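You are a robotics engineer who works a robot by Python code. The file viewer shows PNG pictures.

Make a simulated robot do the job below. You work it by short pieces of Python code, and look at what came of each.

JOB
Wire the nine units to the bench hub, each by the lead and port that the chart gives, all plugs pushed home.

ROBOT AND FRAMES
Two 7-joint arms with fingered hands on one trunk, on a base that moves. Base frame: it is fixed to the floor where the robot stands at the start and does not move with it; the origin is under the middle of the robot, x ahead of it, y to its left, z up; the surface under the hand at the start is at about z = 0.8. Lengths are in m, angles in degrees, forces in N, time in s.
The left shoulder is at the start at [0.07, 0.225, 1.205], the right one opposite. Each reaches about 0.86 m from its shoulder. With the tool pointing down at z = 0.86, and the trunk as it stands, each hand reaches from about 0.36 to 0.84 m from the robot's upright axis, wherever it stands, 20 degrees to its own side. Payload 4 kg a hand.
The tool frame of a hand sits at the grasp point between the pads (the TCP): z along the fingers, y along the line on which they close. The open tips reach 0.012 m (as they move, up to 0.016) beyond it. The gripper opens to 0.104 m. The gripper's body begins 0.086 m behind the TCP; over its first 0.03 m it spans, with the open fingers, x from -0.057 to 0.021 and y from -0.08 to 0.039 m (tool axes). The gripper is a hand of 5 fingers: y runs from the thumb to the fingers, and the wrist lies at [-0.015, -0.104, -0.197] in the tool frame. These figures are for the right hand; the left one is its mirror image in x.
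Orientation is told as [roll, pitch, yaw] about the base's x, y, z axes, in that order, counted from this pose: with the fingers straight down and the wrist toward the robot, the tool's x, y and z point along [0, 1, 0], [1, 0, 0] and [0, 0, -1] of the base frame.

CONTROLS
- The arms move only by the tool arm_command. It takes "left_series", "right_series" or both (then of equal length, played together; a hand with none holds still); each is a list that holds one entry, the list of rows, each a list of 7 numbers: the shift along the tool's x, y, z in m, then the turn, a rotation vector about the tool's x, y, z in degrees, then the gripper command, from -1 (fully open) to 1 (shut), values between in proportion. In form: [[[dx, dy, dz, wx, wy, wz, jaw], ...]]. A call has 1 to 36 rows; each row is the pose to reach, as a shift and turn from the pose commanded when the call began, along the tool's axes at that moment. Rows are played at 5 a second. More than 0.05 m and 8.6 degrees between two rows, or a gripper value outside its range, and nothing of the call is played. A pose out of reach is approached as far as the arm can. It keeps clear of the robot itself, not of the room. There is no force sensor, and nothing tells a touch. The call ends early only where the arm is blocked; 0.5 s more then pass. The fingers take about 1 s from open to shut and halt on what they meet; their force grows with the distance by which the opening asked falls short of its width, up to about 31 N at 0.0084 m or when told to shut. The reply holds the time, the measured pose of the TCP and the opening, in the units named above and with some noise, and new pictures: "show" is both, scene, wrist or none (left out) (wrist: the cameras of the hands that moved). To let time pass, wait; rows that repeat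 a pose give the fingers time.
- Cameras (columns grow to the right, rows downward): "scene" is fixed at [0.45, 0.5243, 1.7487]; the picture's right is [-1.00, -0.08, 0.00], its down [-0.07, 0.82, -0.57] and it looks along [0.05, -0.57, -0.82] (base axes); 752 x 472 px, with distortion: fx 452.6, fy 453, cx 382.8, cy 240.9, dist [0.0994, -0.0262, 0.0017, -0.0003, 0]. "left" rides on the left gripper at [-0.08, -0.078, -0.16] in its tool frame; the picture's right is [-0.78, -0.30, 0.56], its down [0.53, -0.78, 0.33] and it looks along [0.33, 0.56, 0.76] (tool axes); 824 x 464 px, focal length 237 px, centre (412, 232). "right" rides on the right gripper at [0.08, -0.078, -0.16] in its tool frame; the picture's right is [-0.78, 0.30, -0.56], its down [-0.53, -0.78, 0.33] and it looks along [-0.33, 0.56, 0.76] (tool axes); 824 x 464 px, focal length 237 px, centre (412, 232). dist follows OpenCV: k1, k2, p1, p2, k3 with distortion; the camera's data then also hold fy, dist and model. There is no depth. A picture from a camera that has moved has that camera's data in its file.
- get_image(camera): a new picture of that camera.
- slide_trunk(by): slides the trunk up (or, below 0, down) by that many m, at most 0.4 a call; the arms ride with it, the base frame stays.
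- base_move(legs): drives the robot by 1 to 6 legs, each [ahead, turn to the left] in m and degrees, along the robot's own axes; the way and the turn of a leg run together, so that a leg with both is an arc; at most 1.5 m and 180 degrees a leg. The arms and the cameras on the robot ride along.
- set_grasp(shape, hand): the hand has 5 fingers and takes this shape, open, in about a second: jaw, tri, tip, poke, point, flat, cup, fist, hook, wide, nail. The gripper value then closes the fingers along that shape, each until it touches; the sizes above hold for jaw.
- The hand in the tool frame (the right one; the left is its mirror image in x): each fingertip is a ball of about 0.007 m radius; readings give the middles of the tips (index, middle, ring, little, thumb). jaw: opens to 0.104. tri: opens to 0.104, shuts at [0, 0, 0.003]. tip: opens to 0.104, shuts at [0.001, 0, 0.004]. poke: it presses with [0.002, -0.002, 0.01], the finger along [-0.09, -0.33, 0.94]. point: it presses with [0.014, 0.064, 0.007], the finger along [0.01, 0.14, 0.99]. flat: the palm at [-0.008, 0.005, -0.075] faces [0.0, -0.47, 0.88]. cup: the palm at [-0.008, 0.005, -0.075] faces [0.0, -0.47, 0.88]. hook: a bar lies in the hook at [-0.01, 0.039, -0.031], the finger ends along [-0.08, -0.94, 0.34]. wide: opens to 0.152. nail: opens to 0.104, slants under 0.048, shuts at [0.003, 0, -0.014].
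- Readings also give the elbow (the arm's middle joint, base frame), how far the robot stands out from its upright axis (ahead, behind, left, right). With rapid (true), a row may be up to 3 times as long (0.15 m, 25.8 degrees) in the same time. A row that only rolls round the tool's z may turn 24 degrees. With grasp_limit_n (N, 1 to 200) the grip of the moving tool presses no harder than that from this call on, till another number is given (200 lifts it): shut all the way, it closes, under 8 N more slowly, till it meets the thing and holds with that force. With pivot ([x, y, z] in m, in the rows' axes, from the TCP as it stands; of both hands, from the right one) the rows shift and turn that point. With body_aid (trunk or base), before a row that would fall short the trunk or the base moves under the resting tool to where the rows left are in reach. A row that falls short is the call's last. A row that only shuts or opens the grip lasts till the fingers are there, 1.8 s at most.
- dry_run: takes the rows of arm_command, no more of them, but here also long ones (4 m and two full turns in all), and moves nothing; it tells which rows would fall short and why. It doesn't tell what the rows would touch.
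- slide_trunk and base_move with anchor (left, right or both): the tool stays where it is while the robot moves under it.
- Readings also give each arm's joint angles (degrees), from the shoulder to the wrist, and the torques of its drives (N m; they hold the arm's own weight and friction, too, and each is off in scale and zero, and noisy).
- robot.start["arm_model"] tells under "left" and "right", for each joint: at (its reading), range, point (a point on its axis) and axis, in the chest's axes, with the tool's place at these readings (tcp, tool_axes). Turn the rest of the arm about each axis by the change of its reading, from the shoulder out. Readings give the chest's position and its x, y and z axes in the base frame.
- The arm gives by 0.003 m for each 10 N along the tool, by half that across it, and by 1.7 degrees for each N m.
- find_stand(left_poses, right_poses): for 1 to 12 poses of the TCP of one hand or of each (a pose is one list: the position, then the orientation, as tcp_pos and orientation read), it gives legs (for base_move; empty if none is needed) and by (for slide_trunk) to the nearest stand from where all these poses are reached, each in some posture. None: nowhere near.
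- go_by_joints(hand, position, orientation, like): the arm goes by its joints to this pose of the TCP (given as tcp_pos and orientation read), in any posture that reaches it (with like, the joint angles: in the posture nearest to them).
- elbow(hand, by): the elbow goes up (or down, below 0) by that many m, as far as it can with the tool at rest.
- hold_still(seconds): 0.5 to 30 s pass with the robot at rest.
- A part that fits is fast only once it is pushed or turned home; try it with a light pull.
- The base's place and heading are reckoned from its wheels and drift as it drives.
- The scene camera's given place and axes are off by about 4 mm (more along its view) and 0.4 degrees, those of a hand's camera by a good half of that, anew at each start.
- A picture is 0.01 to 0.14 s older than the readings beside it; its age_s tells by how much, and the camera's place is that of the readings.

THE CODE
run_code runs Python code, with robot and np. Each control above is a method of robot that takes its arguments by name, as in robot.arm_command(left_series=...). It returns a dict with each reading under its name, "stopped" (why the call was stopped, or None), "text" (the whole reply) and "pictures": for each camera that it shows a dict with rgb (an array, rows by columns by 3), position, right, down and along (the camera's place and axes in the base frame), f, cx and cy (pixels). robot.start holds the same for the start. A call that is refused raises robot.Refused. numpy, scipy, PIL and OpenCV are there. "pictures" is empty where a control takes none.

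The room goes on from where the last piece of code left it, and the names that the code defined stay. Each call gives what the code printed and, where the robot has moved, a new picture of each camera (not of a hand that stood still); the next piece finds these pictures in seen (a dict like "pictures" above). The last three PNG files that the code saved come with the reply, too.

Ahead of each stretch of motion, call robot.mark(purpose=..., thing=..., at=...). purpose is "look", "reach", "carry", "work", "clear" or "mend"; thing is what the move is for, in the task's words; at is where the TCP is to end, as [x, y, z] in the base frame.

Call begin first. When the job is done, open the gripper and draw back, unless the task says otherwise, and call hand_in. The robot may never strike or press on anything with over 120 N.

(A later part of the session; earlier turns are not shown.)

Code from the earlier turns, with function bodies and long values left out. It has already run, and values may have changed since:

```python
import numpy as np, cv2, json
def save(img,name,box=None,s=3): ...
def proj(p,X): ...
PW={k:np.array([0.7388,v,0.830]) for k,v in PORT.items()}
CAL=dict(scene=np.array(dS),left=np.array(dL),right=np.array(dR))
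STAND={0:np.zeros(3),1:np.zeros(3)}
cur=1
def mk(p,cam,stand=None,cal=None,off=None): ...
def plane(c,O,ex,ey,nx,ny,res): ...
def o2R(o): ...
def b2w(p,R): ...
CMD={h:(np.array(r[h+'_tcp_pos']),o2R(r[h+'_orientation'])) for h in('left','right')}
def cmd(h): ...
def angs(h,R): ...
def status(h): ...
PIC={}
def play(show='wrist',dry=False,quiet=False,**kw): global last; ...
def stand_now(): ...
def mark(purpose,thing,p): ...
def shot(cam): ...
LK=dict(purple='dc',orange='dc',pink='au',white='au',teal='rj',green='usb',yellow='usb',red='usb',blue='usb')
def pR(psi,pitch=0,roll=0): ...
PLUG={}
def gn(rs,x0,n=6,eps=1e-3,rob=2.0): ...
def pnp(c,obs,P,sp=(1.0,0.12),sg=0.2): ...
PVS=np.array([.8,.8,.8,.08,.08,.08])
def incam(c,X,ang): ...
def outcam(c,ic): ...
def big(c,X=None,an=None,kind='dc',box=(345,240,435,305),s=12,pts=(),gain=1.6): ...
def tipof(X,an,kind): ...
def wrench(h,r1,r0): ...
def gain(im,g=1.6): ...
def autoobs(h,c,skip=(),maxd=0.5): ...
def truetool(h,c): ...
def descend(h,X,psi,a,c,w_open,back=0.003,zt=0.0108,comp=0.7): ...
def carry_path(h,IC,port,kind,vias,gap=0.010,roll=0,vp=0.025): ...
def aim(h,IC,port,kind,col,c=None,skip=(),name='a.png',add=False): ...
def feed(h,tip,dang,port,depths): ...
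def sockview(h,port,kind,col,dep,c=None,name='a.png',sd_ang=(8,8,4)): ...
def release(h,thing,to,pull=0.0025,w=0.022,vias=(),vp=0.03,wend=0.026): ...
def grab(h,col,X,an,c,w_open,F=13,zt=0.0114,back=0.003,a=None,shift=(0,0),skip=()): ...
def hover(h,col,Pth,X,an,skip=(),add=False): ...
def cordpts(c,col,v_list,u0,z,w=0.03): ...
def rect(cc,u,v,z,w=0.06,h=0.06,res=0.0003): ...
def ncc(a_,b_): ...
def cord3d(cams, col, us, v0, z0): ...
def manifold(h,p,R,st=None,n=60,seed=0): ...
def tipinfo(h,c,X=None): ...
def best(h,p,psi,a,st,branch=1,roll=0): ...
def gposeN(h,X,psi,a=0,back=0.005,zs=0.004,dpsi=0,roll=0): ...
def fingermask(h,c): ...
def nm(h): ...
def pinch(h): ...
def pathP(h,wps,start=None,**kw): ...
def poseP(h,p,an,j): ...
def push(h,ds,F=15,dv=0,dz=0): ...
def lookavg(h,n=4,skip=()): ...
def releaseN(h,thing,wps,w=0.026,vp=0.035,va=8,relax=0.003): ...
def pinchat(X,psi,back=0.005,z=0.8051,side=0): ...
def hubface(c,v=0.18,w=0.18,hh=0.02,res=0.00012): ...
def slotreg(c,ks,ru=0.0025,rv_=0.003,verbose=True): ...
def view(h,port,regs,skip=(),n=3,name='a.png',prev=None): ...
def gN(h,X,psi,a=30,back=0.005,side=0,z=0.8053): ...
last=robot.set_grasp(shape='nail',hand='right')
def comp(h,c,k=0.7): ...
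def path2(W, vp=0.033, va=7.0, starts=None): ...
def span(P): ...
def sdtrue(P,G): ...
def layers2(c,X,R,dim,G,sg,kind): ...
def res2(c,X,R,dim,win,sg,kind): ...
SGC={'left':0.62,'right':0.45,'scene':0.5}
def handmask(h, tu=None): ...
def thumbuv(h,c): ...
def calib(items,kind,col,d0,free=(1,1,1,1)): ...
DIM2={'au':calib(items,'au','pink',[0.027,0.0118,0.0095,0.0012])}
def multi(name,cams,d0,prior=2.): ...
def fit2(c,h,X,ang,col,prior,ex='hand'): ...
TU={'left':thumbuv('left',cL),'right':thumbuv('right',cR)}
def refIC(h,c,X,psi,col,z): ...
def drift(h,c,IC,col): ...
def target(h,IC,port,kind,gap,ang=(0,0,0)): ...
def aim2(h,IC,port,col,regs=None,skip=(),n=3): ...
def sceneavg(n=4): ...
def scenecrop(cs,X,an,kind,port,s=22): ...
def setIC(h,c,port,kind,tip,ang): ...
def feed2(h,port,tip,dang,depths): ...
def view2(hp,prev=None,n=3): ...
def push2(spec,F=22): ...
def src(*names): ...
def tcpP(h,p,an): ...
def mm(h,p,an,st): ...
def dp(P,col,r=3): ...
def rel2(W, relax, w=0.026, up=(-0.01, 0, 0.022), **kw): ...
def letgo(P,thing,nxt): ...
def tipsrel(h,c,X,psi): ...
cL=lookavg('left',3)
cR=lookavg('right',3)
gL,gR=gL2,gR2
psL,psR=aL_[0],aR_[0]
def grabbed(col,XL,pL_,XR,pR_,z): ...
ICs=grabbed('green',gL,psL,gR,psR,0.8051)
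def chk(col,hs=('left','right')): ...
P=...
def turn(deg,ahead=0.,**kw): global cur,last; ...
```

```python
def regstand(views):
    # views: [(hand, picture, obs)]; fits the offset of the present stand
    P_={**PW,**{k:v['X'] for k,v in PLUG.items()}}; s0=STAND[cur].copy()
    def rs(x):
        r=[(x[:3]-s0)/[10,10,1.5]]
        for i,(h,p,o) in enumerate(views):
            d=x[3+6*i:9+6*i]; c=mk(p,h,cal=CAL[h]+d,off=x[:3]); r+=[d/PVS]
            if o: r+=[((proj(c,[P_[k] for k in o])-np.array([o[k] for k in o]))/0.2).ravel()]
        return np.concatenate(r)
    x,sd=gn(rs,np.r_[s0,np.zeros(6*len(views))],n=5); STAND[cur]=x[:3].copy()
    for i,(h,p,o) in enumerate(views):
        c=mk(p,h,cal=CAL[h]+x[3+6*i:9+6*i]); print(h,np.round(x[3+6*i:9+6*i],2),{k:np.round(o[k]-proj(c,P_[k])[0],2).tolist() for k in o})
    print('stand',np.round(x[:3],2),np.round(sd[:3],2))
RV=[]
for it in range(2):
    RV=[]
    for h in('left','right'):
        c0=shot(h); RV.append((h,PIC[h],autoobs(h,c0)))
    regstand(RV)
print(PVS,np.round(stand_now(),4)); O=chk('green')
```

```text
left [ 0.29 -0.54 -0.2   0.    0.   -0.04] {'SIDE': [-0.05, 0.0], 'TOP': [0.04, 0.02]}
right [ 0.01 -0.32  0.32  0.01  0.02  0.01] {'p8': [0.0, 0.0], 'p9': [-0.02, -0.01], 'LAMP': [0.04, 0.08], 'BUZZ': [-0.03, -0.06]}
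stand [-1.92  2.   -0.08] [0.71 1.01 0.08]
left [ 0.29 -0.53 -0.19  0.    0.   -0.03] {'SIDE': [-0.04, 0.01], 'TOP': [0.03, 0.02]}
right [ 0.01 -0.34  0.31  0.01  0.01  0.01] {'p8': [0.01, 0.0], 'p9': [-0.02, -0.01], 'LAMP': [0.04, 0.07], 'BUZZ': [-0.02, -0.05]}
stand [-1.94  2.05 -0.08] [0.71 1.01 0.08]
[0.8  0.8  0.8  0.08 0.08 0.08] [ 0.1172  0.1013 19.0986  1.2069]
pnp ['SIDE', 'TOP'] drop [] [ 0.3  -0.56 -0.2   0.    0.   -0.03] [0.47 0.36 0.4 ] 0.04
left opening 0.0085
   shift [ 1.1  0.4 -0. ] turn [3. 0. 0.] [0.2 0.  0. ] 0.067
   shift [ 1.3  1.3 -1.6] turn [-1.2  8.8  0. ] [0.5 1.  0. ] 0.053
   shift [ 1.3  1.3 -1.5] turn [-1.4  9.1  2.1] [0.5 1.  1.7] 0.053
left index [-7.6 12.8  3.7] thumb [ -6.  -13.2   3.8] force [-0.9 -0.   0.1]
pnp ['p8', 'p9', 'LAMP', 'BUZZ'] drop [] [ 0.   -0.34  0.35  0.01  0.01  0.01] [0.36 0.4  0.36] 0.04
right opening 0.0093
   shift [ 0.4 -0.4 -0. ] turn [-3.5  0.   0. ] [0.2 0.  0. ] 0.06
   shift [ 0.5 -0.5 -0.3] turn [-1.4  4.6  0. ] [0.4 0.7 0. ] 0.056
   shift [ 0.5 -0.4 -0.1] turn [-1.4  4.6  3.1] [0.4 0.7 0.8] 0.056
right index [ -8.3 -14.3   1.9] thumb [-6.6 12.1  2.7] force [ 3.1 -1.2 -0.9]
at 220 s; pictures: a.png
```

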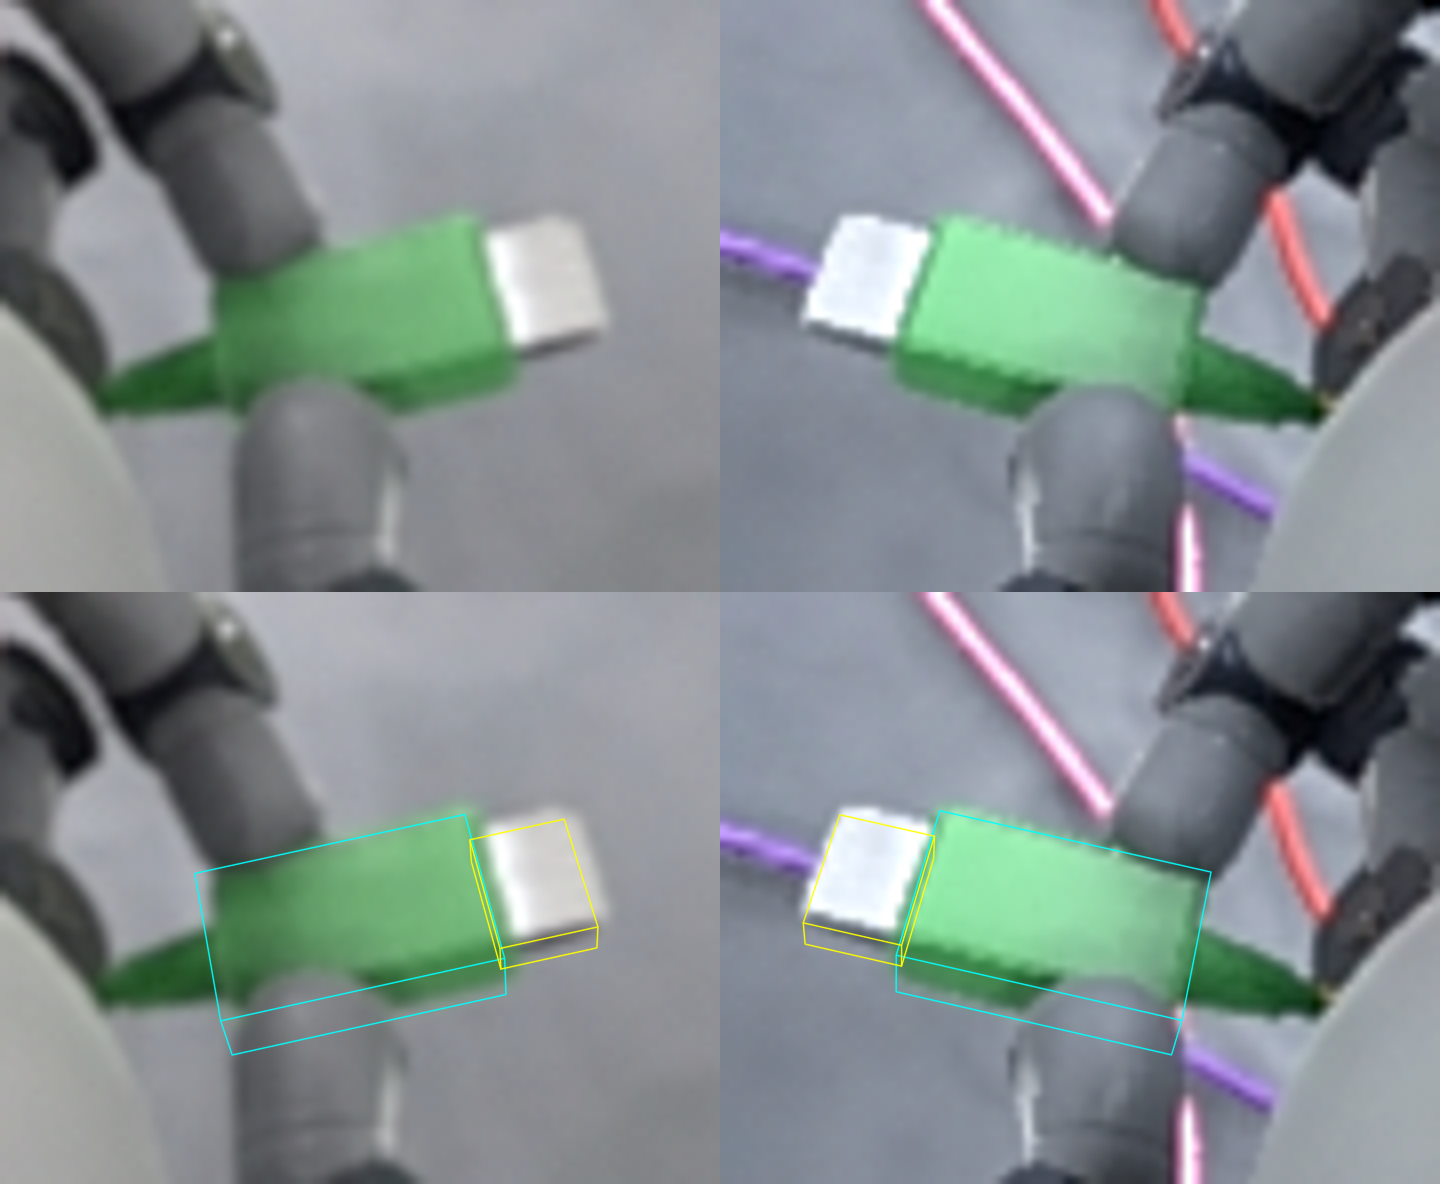

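```python
def reIC(h,c,col,dz=0.3,pitch=None,ps=10):
    Xp,ap=outcam(c,ICs[h]); a0=np.array(ap,float)
    if pitch is not None: a0[1]+=pitch; ps=0.01
    X_,an_,sd,rms=fit2(c,h,Xp+[0,0,dz*1e-3],a0,col,[3,2,0.01,10,ps,0.01]); print(h,'shift',np.round(pR(ap[0]).T@(X_-Xp)*1e3,1),'turn',np.round(an_-ap,1),round(rms,3)); return incam(c,X_,an_)
IC0=dict(ICs); ICn={'right':reIC('right',O['right'][0],'green',0.2),'left':reIC('left',O['left'][0],'green',0.2,pitch=6)}
tR,taR=target('right',ICn['right'],'p4','usb',0.007); print(np.round(tR,4),np.round(taR,1))
tL,taL=target('left',ICn['left'],'BOWL','usb',0.007); print(np.round(tL,4),np.round(taL,1))
P=path2({'left':[((0.57,0.47,0.885),(28,32,2),1),((0.63,0.495,0.870),(12,34,2),1),((0.64,0.495,0.866),(10,34,2),1)],
         'right':[((0.615,0.07,0.925),(-15,32,-2),1),(tR+[-0.025,0,0.008],taR,1),(tR,taR,1)]},vp=0.028,va=6)
print(span(P)); fin=poseP('right',tR+[0.03,0,0],taR,1); d=play(left=P['left'],right=P['right']+[fin],dry=True)
```

```text
right shift [ 0.5 -0.2  0.2] turn [-1.4  4.8  0. ] 0.057
left shift [1.2 0.3 0.2] turn [ 0.1  6.  -0. ] 0.057
[0.699  0.1393 0.8343] [-4.4 25.4 -2.2]
[0.6993 0.3912 0.8354] [ 6.1 23.6  2.6]
[0.468 0.455 0.441 0.427 0.414 0.401 0.387 0.373 0.363 0.359 0.361 0.362]
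13 rows: every row is in reach
left fingertips at the last pose, as now bent (base frame): [[0.768, 0.275, 0.866], [0.73, 0.266, 0.897], [0.712, 0.267, 0.893], [0.7, 0.267, 0.889], [0.762, 0.25, 0.866]]
right fingertips at the last pose, as now bent (base frame): [[0.733, -0.112, 0.833], [0.711, -0.085, 0.868], [0.696, -0.078, 0.867], [0.684, -0.072, 0.866], [0.743, -0.087, 0.834]]
at 220 s; pictures: scene
```

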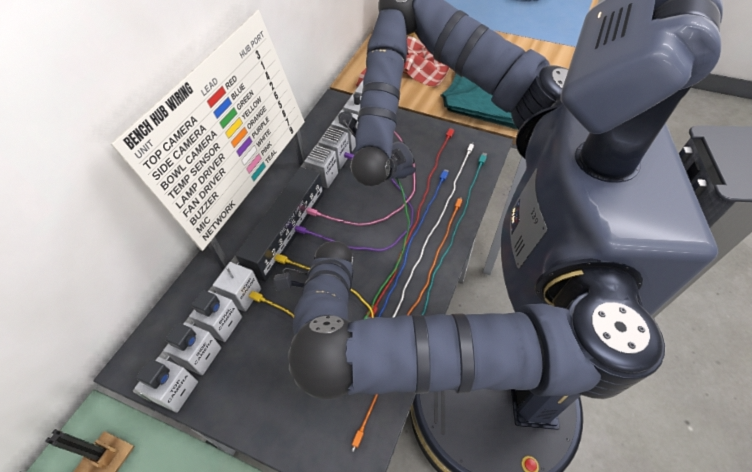

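```python
ICs=dict(ICn)
P=path2({'left':[((0.57,0.47,0.885),(28,28,2),1),((0.63,0.495,0.870),(12,26,2),1),((0.64,0.495,0.866),(10,26,2),1)],
         'right':[((0.615,0.07,0.925),(-15,28,-2),1),(tR+[-0.025,0,0.008],taR,1),(tR,taR,1)]},vp=0.028,va=6)
mark('carry','green lead, hub port 4',P['right'][-1][0]); play(**P); TQ0=last
c,o,img=aim2('right',ICs['right'],'p4','green',['p6','p8'],skip=()); save(img,'a.png',s=1)
cs=sceneavg(); save(scenecrop(cs,*o[1],'usb','p4'),'s.png',s=0.8)
```

```text
left t 222.9 stop None pos [0.6425 0.4965 0.8518] ang [10.3 26.   2.1] err mm [-1.5  0.3 -0.2] deg [0.1 0.  0.3] open 0.0085
   q [91.0, 20.0, -126.7, 86.2, -126.6, 81.3, -9.5] tq [18.56, 0.94, 7.62, 0.29, -0.76, 0.74, -0.01] idx [ -3.2  10.9 -11.8] thumb [ -3.  -15.1 -15.1] chest z 1.2059
right t 222.9 stop None pos [0.7003 0.1393 0.8202] ang [-4.3 25.1 -2.3] err mm [-2.7  0.9 -0.1] deg [-0.1  0.3  0.1] open 0.0087
   q [84.9, 5.3, -125.3, 71.7, -103.4, 96.0, 12.9] tq [17.41, 1.13, 5.74, -0.8, -1.2, 0.51, 0.01] idx [  3.5  12.4 -12.4] thumb [  2.6 -14.4 -14.7] chest z 1.2059
slots {'p6': (np.float64(-1.4), np.float64(1.3), 36), 'p8': (np.float64(2.5), np.float64(3.0), 38)} -> [-1.4  1.7  0. ]
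right pred tip-port [-8.2 -1.2 -1.6] [ 0.1 -0.4 -0. ] true-cmd [-1.2 -1.3 -1.4]
   shift [-0.1  0.4 -0. ] turn [-0.1 -0.   0. ] [0.2 0.  0. ] 0.078
   shift [-0.1  0.2 -0.4] turn [-0.3 -0.6  0. ] [0.4 0.8 0. ] 0.078
   shift [-0.2  0.3  0. ] turn [ 0.1 -0.6  7.6] [0.3 0.6 0.6] 0.073
   tip-port [-8.3 -0.9 -1.6] [-0.  -0.4 -0. ]
   tip-port [-8.3 -1.1 -2.2] [-0.2 -1.  -0. ]
at 223 s; pictures: scene, right, left, a.png, s.png
```

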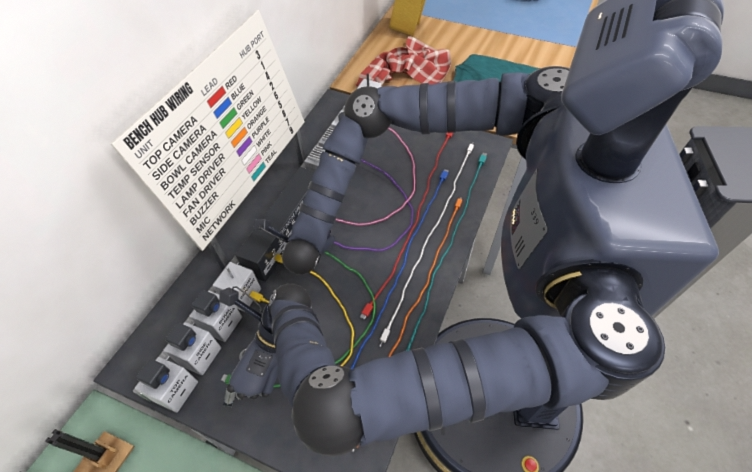

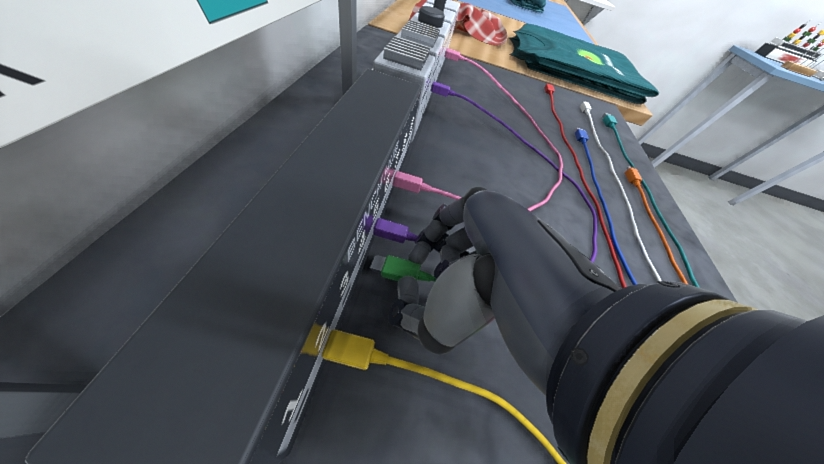

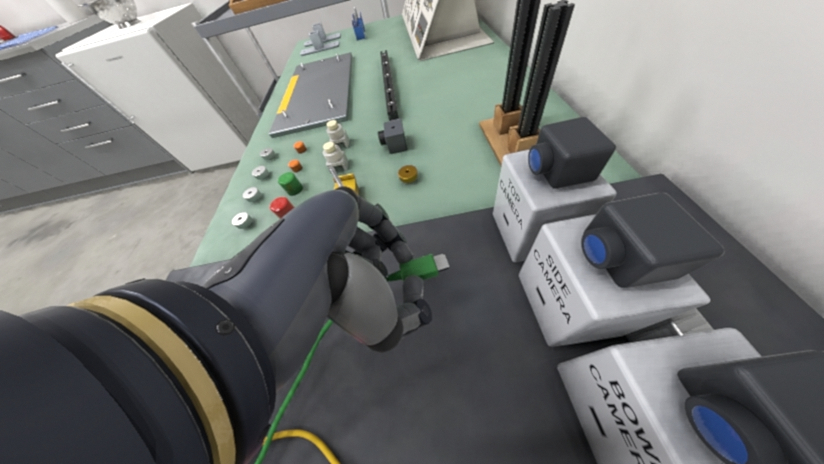

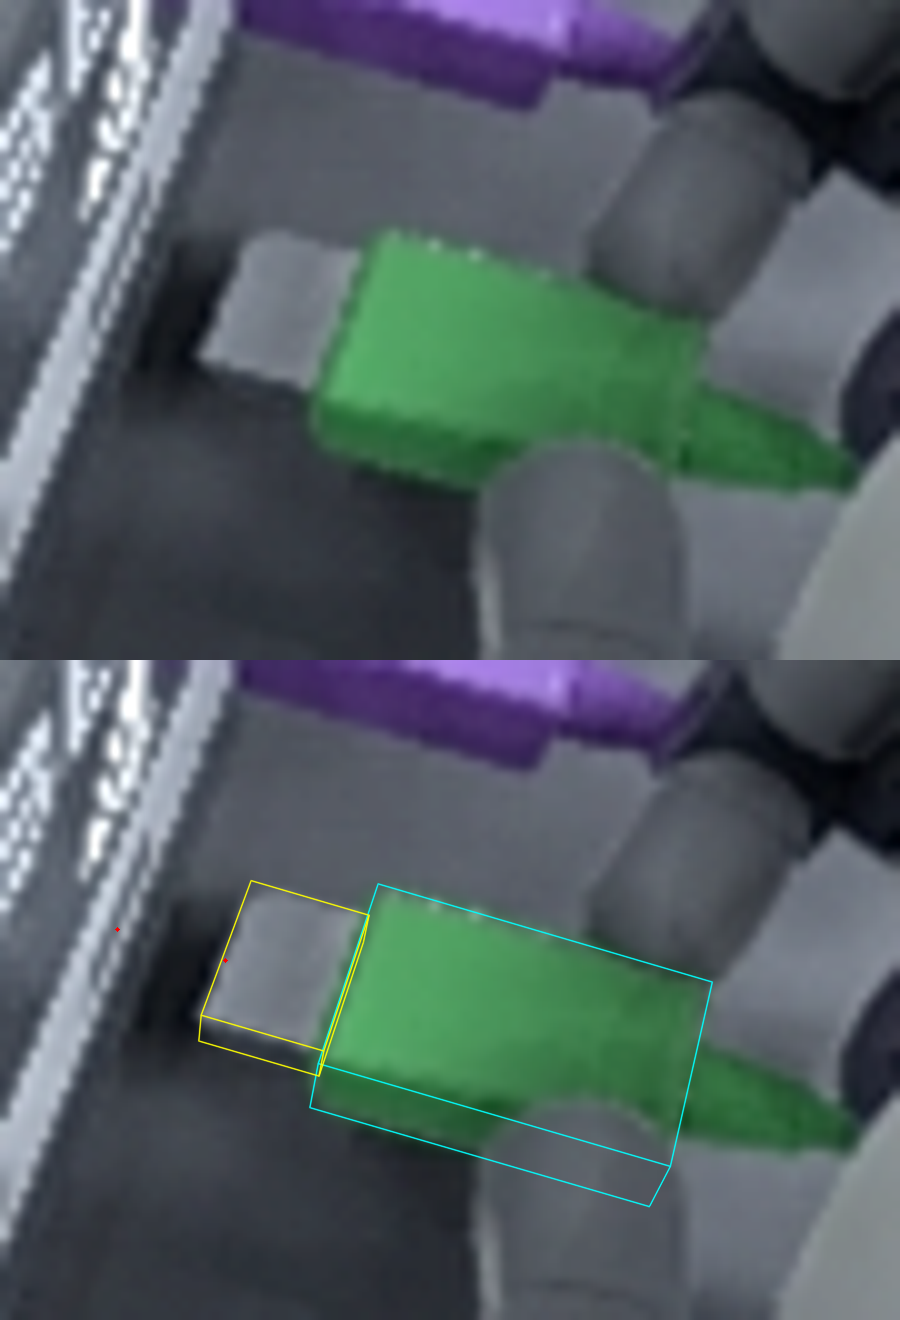

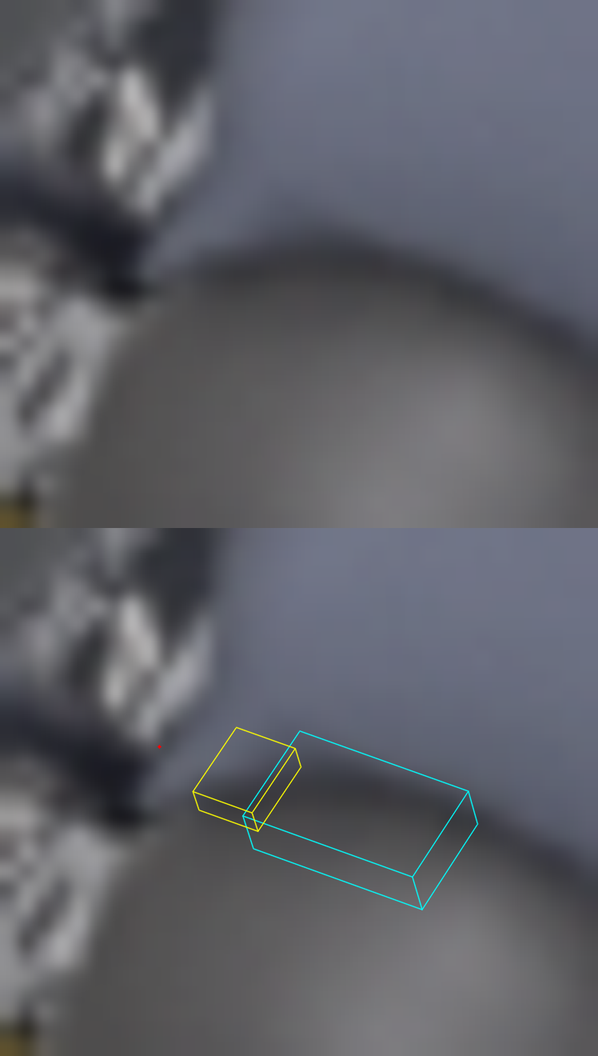

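```python
SEAT={'p2':'yellow','p5':'purple','p7':'pink','TEMP':'yellow','FAN':'purple','MIC':'pink'}
def seatX(port): return PW[port]-[0.0003+DIM2[LK[SEAT[port]]][0]/2,0,0]
def seatreg(h,c,ks,sp=(2.0,0.08),verbose=True,extra=None):
    obs={}; P_={}; TU[h]=thumbuv(h,c)
    for k in ks:
        X_,an_,sd,rms=fit2(c,h,seatX(k),(0,0,0),SEAT[k],[4,4,0.01,2,0.01,0.01],ex=None); obs[k]=proj(c,[X_])[0]; P_[k]=seatX(k)
        if verbose: print('  ',k,np.round((X_-seatX(k))*1e3,1),np.round(an_[0],1),round(rms,3))
    for k,v in (extra or {}).items(): obs[k]=v; P_[k]=PW[k]
    c2,x,sd,rms=pnp(c,obs,P_,sp=sp,sg=0.3)
    if verbose: print('seatreg shift',np.round((c2['position']-c['position'])*1e3,1),np.round(x[3:],2),'sd',np.round(sd[:3],1),'rms',round(rms,2))
    return c2
c0=lookavg('right',4,skip=tuple(PW)); c=seatreg('right',c0,['p2','p5','p7'])
print('true-cmd',np.round((truetool('right',c)[0]-cmd('right')[0])*1e3,1))
Xp,ap=outcam(c,ICs['right']); print('tip',np.round((tipof(Xp,ap,'usb')-PW['p4'])*1e3,1),np.round(ap,1))
slotreg(c,['p3']); slotreg(c,['p1']); slotreg(c,['p4']); slotreg(c,['p6'])
im=gain(plane(c,[0.715,0.141,0.8335],[0,-1,0],[-1,0,0],1500,600,0.00012))
for k in('p2','p3','p4','p5','p6','p7'):
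    x=int(750-(PW[k][1]-0.141)/0.00012); cv2.line(im,(x,80),(x,130),(255,0,0),1)
save(im,'a.png',s=1)
```

```text
p2 [-0.8  0.3 -0. ] 1.1 0.102
   p5 [-0.7  0.3 -0. ] 0.3 0.087
   p7 [-0.  -0.1 -0. ] 1.5 0.099
seatreg shift [ 0.7 -0.4 -0.2] [-0.02  0.03  0.05] sd [0.3 0.3 0.4] rms 0.22
true-cmd [-2.   0.1 -1.6]
tip [-8.9  0.1 -1.8] [-0.  -0.4  0. ]
slots {'p3': (np.float64(-0.4), np.float64(-0.3), 42)} -> [-0.4 -0.3  0. ]
slots {'p1': (np.float64(-0.2), np.float64(-0.0), 63)} -> [-0.2 -0.   0. ]
slots {'p4': (np.float64(-0.5), np.float64(0.1), 40)} -> [-0.5  0.1  0. ]
slots {'p6': (np.float64(-0.8), np.float64(1.1), 37)} -> [-0.8  1.1  0. ]
at 223 s; pictures: a.png
```

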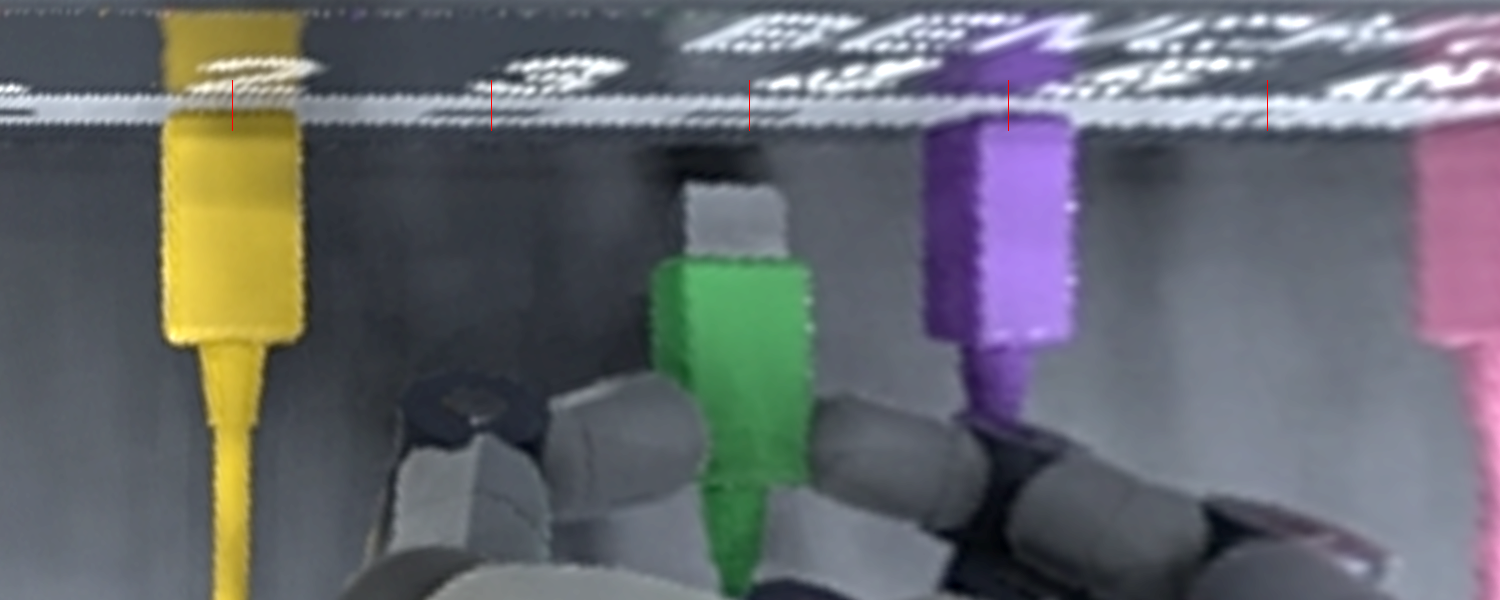

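```python
def hubview(h,c,port,w=1200,hh=520,res=0.0001):
    X=PW[port]; im=gain(plane(c,[X[0]-0.020,X[1],X[2]+0.0025],[0,-1,0],[-1,0,0],w,hh,res)); y=int(hh/2-0.020/res)
    for x in range(0,w,14): im[y,x:x+3]=(255,0,0)
    cv2.line(im,(w//2,y-25),(w//2,y),(255,0,0),1); return im
def aim3(h,port,col,seats=(),slots=(),n=4,prev=None,fit=True):
    kind=LK[col]; c=lookavg(h,n,skip=tuple(PW)); TU[h]=thumbuv(h,c)
    if seats: c=seatreg(h,c,seats,verbose=False)
    if slots: c=slotreg(c,slots,ru=0.0025 if not seats else 0.001,rv_=0.003 if not seats else 0.001)
    Xp,ap=outcam(c,ICs[h]); print(h,'pred tip',np.round((tipof(Xp,ap,kind)-PW[port])*1e3,1),np.round(ap,1),'true-cmd',np.round((truetool(h,c)[0]-cmd(h)[0])*1e3,1),'force',wrench(h,last,TQ0)[0],'open',last[h+'_opening'])
    o=None
    if fit:
        o=drift(h,c,ICs[h],col)
        for X_,an_ in o[:2]: print('   tip',np.round((tipof(X_,an_,kind)-PW[port])*1e3,1),np.round(an_,1))
    pv=hubview(h,c,port); save(pv if prev is None else np.vstack([prev,pv]),'a.png',s=1.15); return c,o,pv
def nudge(h,d,n=None,F=14,dang=None,about=None,j=1):
    # shift the hand by d (mm), optionally turning about a point
    d=np.array(d,float)*1e-3; p0,R0=cmd(h); n=n or max(2,int(np.ceil(np.linalg.norm(d)/0.003))); S=[]
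    for i in range(1,n+1):
        t=i/n; lat=min(1,1.6*t); D=np.eye(3) if dang is None else pR(*(np.array(dang)*lat)); ab=p0 if about is None else about
        S.append((ab+D@(p0-ab)+d*[t,lat,lat],D@R0,j))
    return play(**{h:S},grasp_limit_n=F,quiet=True)
mark('work','green lead, hub port 4',cmd('right')[0]+[0.018,0,0.002])
nudge('right',(7,0,2.0))
c,o,pv=aim3('right','p4','green',seats=['p2','p5','p7'])
```

```text
right pred tip [-0.4  0.1  1. ] [-0.  -0.4 -0. ] true-cmd [-0.5  0.1 -0.8] force [ 2.  -0.8 -0.9] open 0.0083
   shift [-0.   0.3 -0. ] turn [-0.8  0.   0. ] [0.2 0.  0. ] 0.067
   shift [ 0.   0.1 -0.4] turn [-0.1  1.7  0. ] [0.4 0.7 0. ] 0.066
   shift [-0.   0.2 -0. ] turn [-0.1  1.5  5.2] [0.3 0.7 0.7] 0.064
   tip [-0.4  0.1  1. ] [-0.8 -0.4 -0. ]
   tip [-0.3  0.1  1.3] [-0.1  1.3 -0. ]
at 224 s; pictures: scene, right, a.png
```

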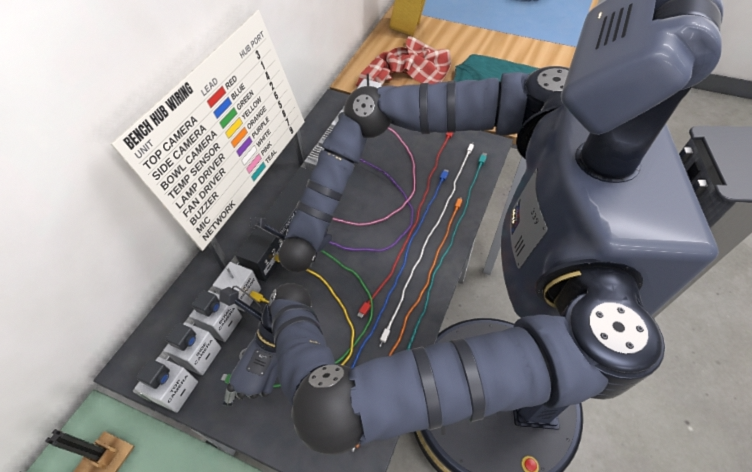

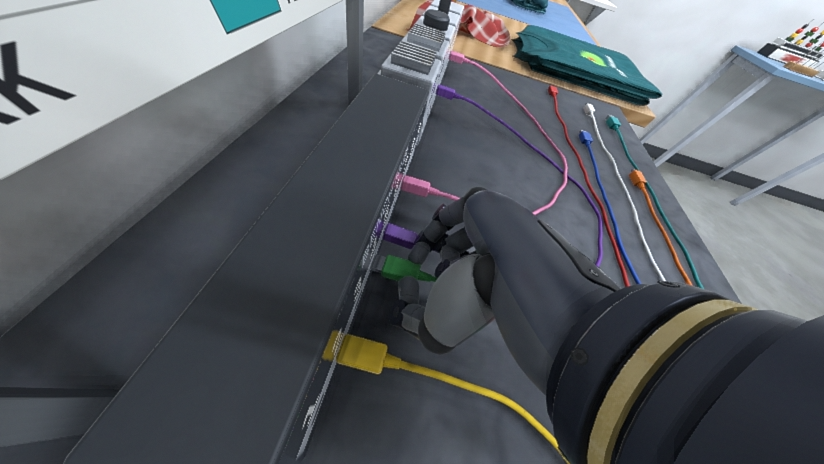

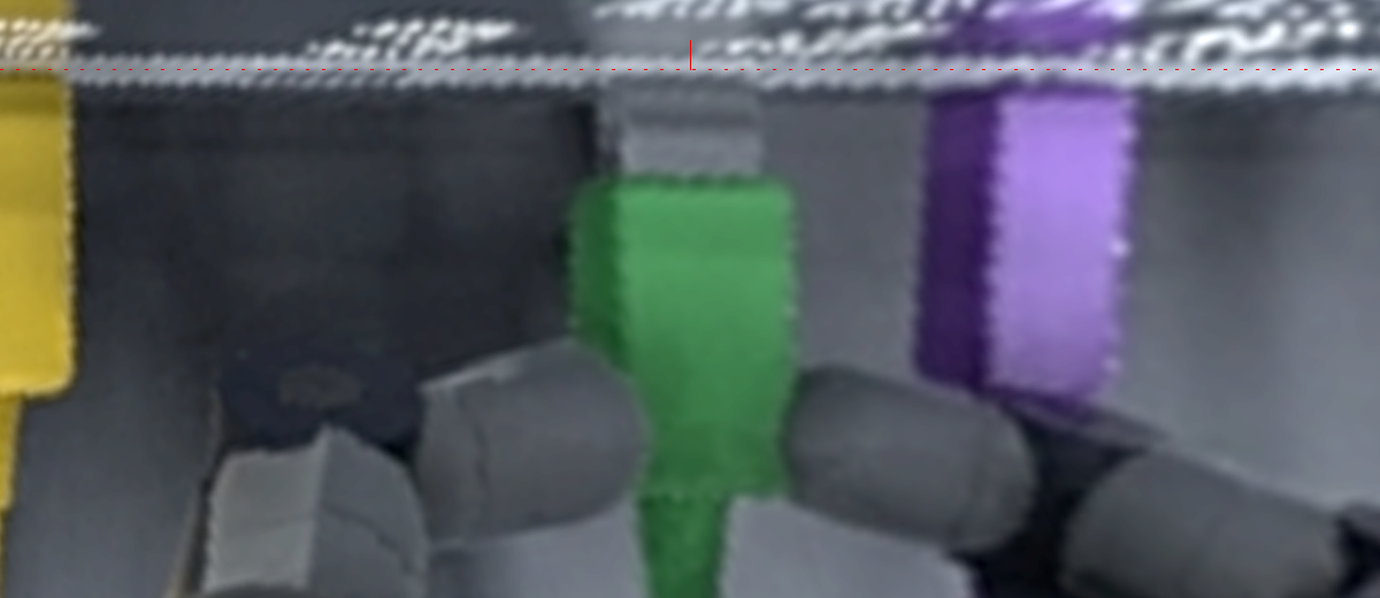

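```python
TQ0=last
nudge('right',(5,0,-0.3),n=3)
c,o,pv=aim3('right','p4','green',seats=['p2','p5','p7'],prev=pv); status('right')
```

```text
right pred tip [0.6 0.9 2. ] [-0.1 -0.3 -0.1] true-cmd [-4.5  0.9  0.4] force [-9.4  1.4  3.5] open 0.0084
   shift [-0.6  1.  -0. ] turn [2.6 0.  0. ] [0.2 0.  0. ] 0.067
   shift [-0.5  1.  -0.2] turn [4.8 4.7 0. ] [0.4 0.7 0. ] 0.065
   shift [-0.6  1.  -0.1] turn [4.7 4.5 2.4] [0.4 0.7 0.7] 0.065
   tip [-0.  3.  2.] [ 2.6 -0.3 -0.1]
   tip [-0.1  3.8  3.7] [ 4.7  4.5 -0.1]
right t 225.1 stop None pos [0.7097 0.1393 0.8226] ang [-4.4 25.1 -2.2] err mm [-5.3  0.9  0.6] deg [ 0.   0.3 -0. ] open 0.0084
   q [84.9, 5.0, -125.3, 69.4, -103.4, 95.6, 11.0] tq [18.1, 2.29, 4.49, -2.84, -2.79, 0.29, 0.01] idx [  4.1  10.8 -13.5] thumb [  1.2 -14.9 -14.6] chest z 1.2053
at 225 s; pictures: scene, a.png
```

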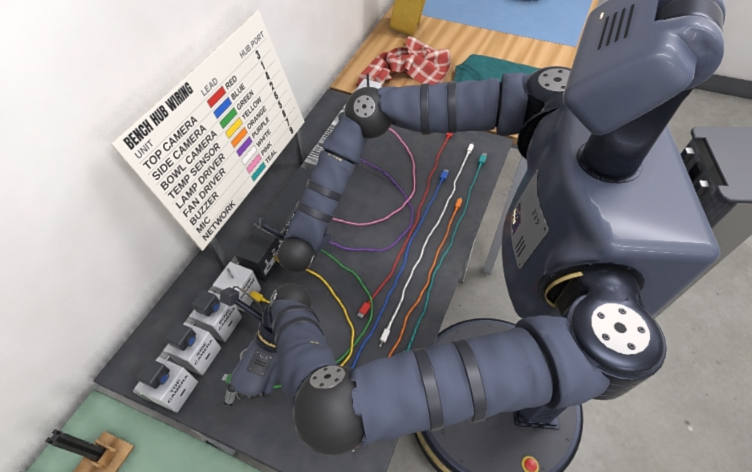

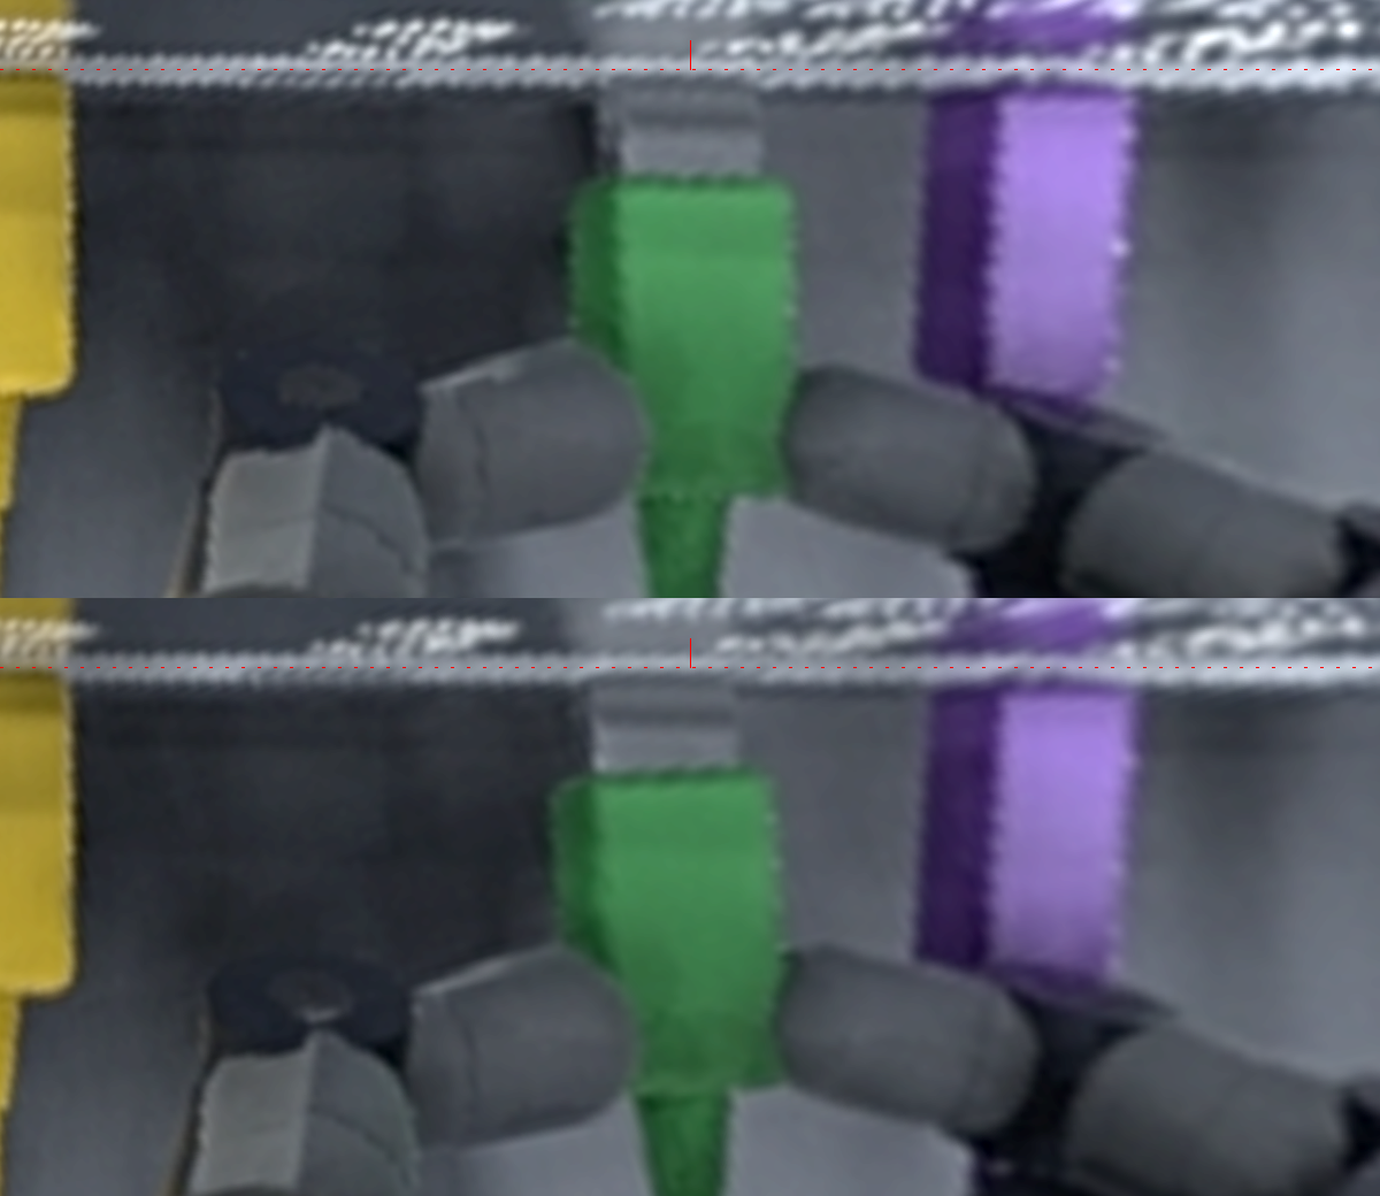

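```python
mark('mend','green lead, hub port 4',cmd('right')[0]+[-0.006,0,-0.002])
nudge('right',(-6.0,0,-1.5),n=3)
c,o,pv=aim3('right','p4','green',seats=['p2','p5','p7'],prev=pv); status('right')
Xp,ap=outcam(c,ICs['right'])
X_,an_,sd,rms=fit2(c,'right',Xp,ap,'green',[3,3,5,10,10,10]); print('green free',np.round((X_-Xp)*1e3,1),np.round(an_,1),np.round(sd,1),round(rms,3))
X_,an_,sd,rms=fit2(c,'right',seatX('p2'),(0,0,0),'yellow',[3,3,5,10,10,10],ex=None); print('yellow free',np.round((X_-seatX('p2'))*1e3,1),np.round(an_,1),np.round(sd,1),round(rms,3))
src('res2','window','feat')
```

```text
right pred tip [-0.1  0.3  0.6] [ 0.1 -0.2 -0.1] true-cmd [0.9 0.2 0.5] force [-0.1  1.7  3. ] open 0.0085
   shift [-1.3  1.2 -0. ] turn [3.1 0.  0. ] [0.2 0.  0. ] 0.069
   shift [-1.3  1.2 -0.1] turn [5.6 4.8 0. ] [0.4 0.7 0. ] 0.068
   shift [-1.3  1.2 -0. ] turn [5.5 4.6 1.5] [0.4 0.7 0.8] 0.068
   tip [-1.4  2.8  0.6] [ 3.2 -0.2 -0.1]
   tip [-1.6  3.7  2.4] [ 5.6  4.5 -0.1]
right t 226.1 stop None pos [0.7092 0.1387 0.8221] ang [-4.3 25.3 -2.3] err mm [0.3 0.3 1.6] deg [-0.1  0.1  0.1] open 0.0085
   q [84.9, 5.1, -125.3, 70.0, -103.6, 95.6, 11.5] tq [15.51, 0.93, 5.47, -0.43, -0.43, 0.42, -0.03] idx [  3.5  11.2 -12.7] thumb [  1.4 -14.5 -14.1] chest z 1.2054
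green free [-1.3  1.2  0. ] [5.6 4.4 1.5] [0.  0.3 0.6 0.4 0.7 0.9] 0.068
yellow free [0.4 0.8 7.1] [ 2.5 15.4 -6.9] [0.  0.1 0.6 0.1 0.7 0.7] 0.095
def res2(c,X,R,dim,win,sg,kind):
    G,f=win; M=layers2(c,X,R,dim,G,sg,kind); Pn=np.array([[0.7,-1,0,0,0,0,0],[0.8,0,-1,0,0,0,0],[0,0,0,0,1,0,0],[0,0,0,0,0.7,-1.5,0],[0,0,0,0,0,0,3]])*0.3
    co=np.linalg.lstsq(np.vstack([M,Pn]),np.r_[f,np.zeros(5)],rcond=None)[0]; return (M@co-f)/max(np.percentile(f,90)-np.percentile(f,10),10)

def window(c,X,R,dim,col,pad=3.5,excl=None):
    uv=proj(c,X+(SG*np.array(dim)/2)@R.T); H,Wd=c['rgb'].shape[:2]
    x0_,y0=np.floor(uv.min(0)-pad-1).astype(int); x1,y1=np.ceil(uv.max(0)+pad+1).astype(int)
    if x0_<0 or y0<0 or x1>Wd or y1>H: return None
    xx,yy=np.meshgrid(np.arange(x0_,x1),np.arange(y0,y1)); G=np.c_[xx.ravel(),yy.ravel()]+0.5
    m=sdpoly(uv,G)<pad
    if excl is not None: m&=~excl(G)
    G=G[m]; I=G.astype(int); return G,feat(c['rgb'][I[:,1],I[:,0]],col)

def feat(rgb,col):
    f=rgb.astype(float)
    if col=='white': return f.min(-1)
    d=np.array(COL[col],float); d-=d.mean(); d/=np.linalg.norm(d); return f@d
at 226 s; pictures: scene, a.png
```

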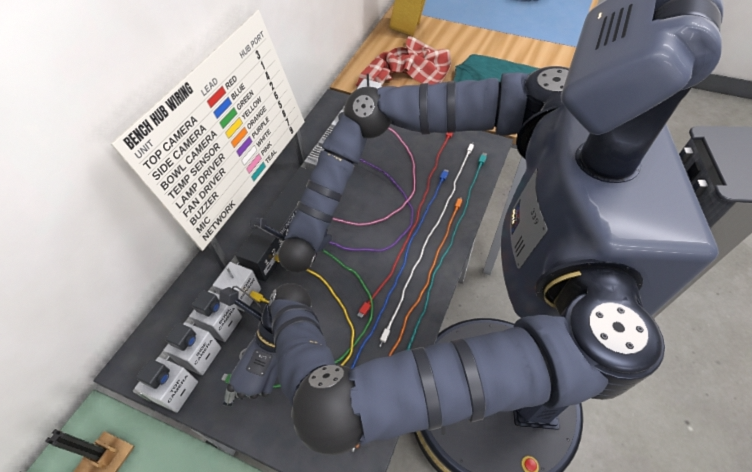

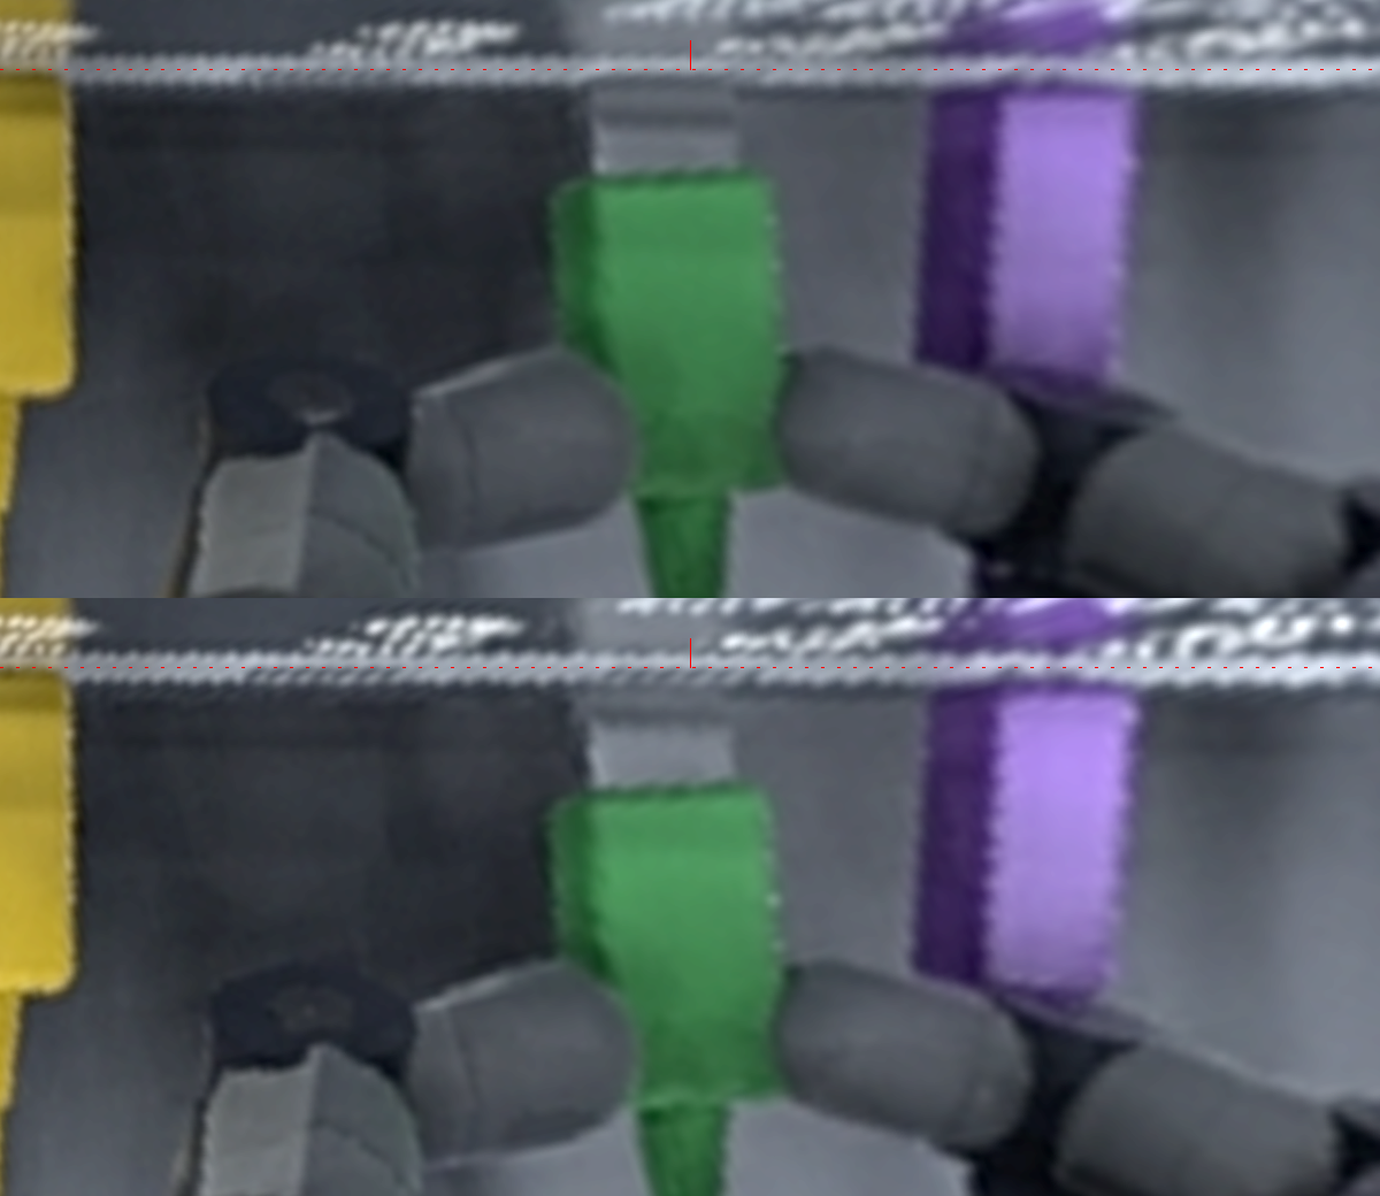

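```python
for h,c_,X,ps in(('right',cR,gR,psR),('left',cL,gL,psL)):
    for pr in([3,3,0.01,10,10,0.01],[3,3,5,10,10,10]):
        X_,an_,sd,rms=fit2(c_,h,X,(ps,0,0),'green',pr,ex=None); print(h,np.round(pR(ps).T@(X_-X)*1e3,1),np.round(an_-[ps,0,0],1),np.round(sd,1),round(rms,3))
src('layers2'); print(SGC)
Xp,ap=outcam(c,ICs['right']); X_,an_=o[1]
save(np.vstack([big(c,box=(365,240,445,295),s=14,gain=2.2),big(c,X_,an_,'usb',box=(365,240,445,295),s=14,gain=2.2)]),'a.png',s=0.9)
```

```text
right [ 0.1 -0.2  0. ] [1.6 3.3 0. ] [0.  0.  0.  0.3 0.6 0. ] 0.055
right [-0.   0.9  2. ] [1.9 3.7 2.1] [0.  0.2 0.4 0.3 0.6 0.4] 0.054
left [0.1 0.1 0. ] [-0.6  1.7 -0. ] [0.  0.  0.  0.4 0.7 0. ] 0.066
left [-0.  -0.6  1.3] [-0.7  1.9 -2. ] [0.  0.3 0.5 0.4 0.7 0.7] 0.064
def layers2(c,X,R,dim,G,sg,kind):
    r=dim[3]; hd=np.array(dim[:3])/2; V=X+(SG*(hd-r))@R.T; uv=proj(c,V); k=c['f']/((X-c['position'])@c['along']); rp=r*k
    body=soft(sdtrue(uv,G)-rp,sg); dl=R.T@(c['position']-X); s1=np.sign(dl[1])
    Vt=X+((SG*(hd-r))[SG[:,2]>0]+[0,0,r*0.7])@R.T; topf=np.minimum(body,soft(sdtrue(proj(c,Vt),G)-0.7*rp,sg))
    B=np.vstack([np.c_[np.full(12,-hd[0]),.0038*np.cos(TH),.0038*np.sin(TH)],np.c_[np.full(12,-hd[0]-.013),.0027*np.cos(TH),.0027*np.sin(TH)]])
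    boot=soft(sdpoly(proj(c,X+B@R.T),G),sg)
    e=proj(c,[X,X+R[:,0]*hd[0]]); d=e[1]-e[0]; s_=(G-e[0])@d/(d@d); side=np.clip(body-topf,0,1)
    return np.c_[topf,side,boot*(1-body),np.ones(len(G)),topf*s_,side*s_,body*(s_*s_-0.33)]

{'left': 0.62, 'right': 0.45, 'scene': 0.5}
at 226 s; pictures: a.png
```

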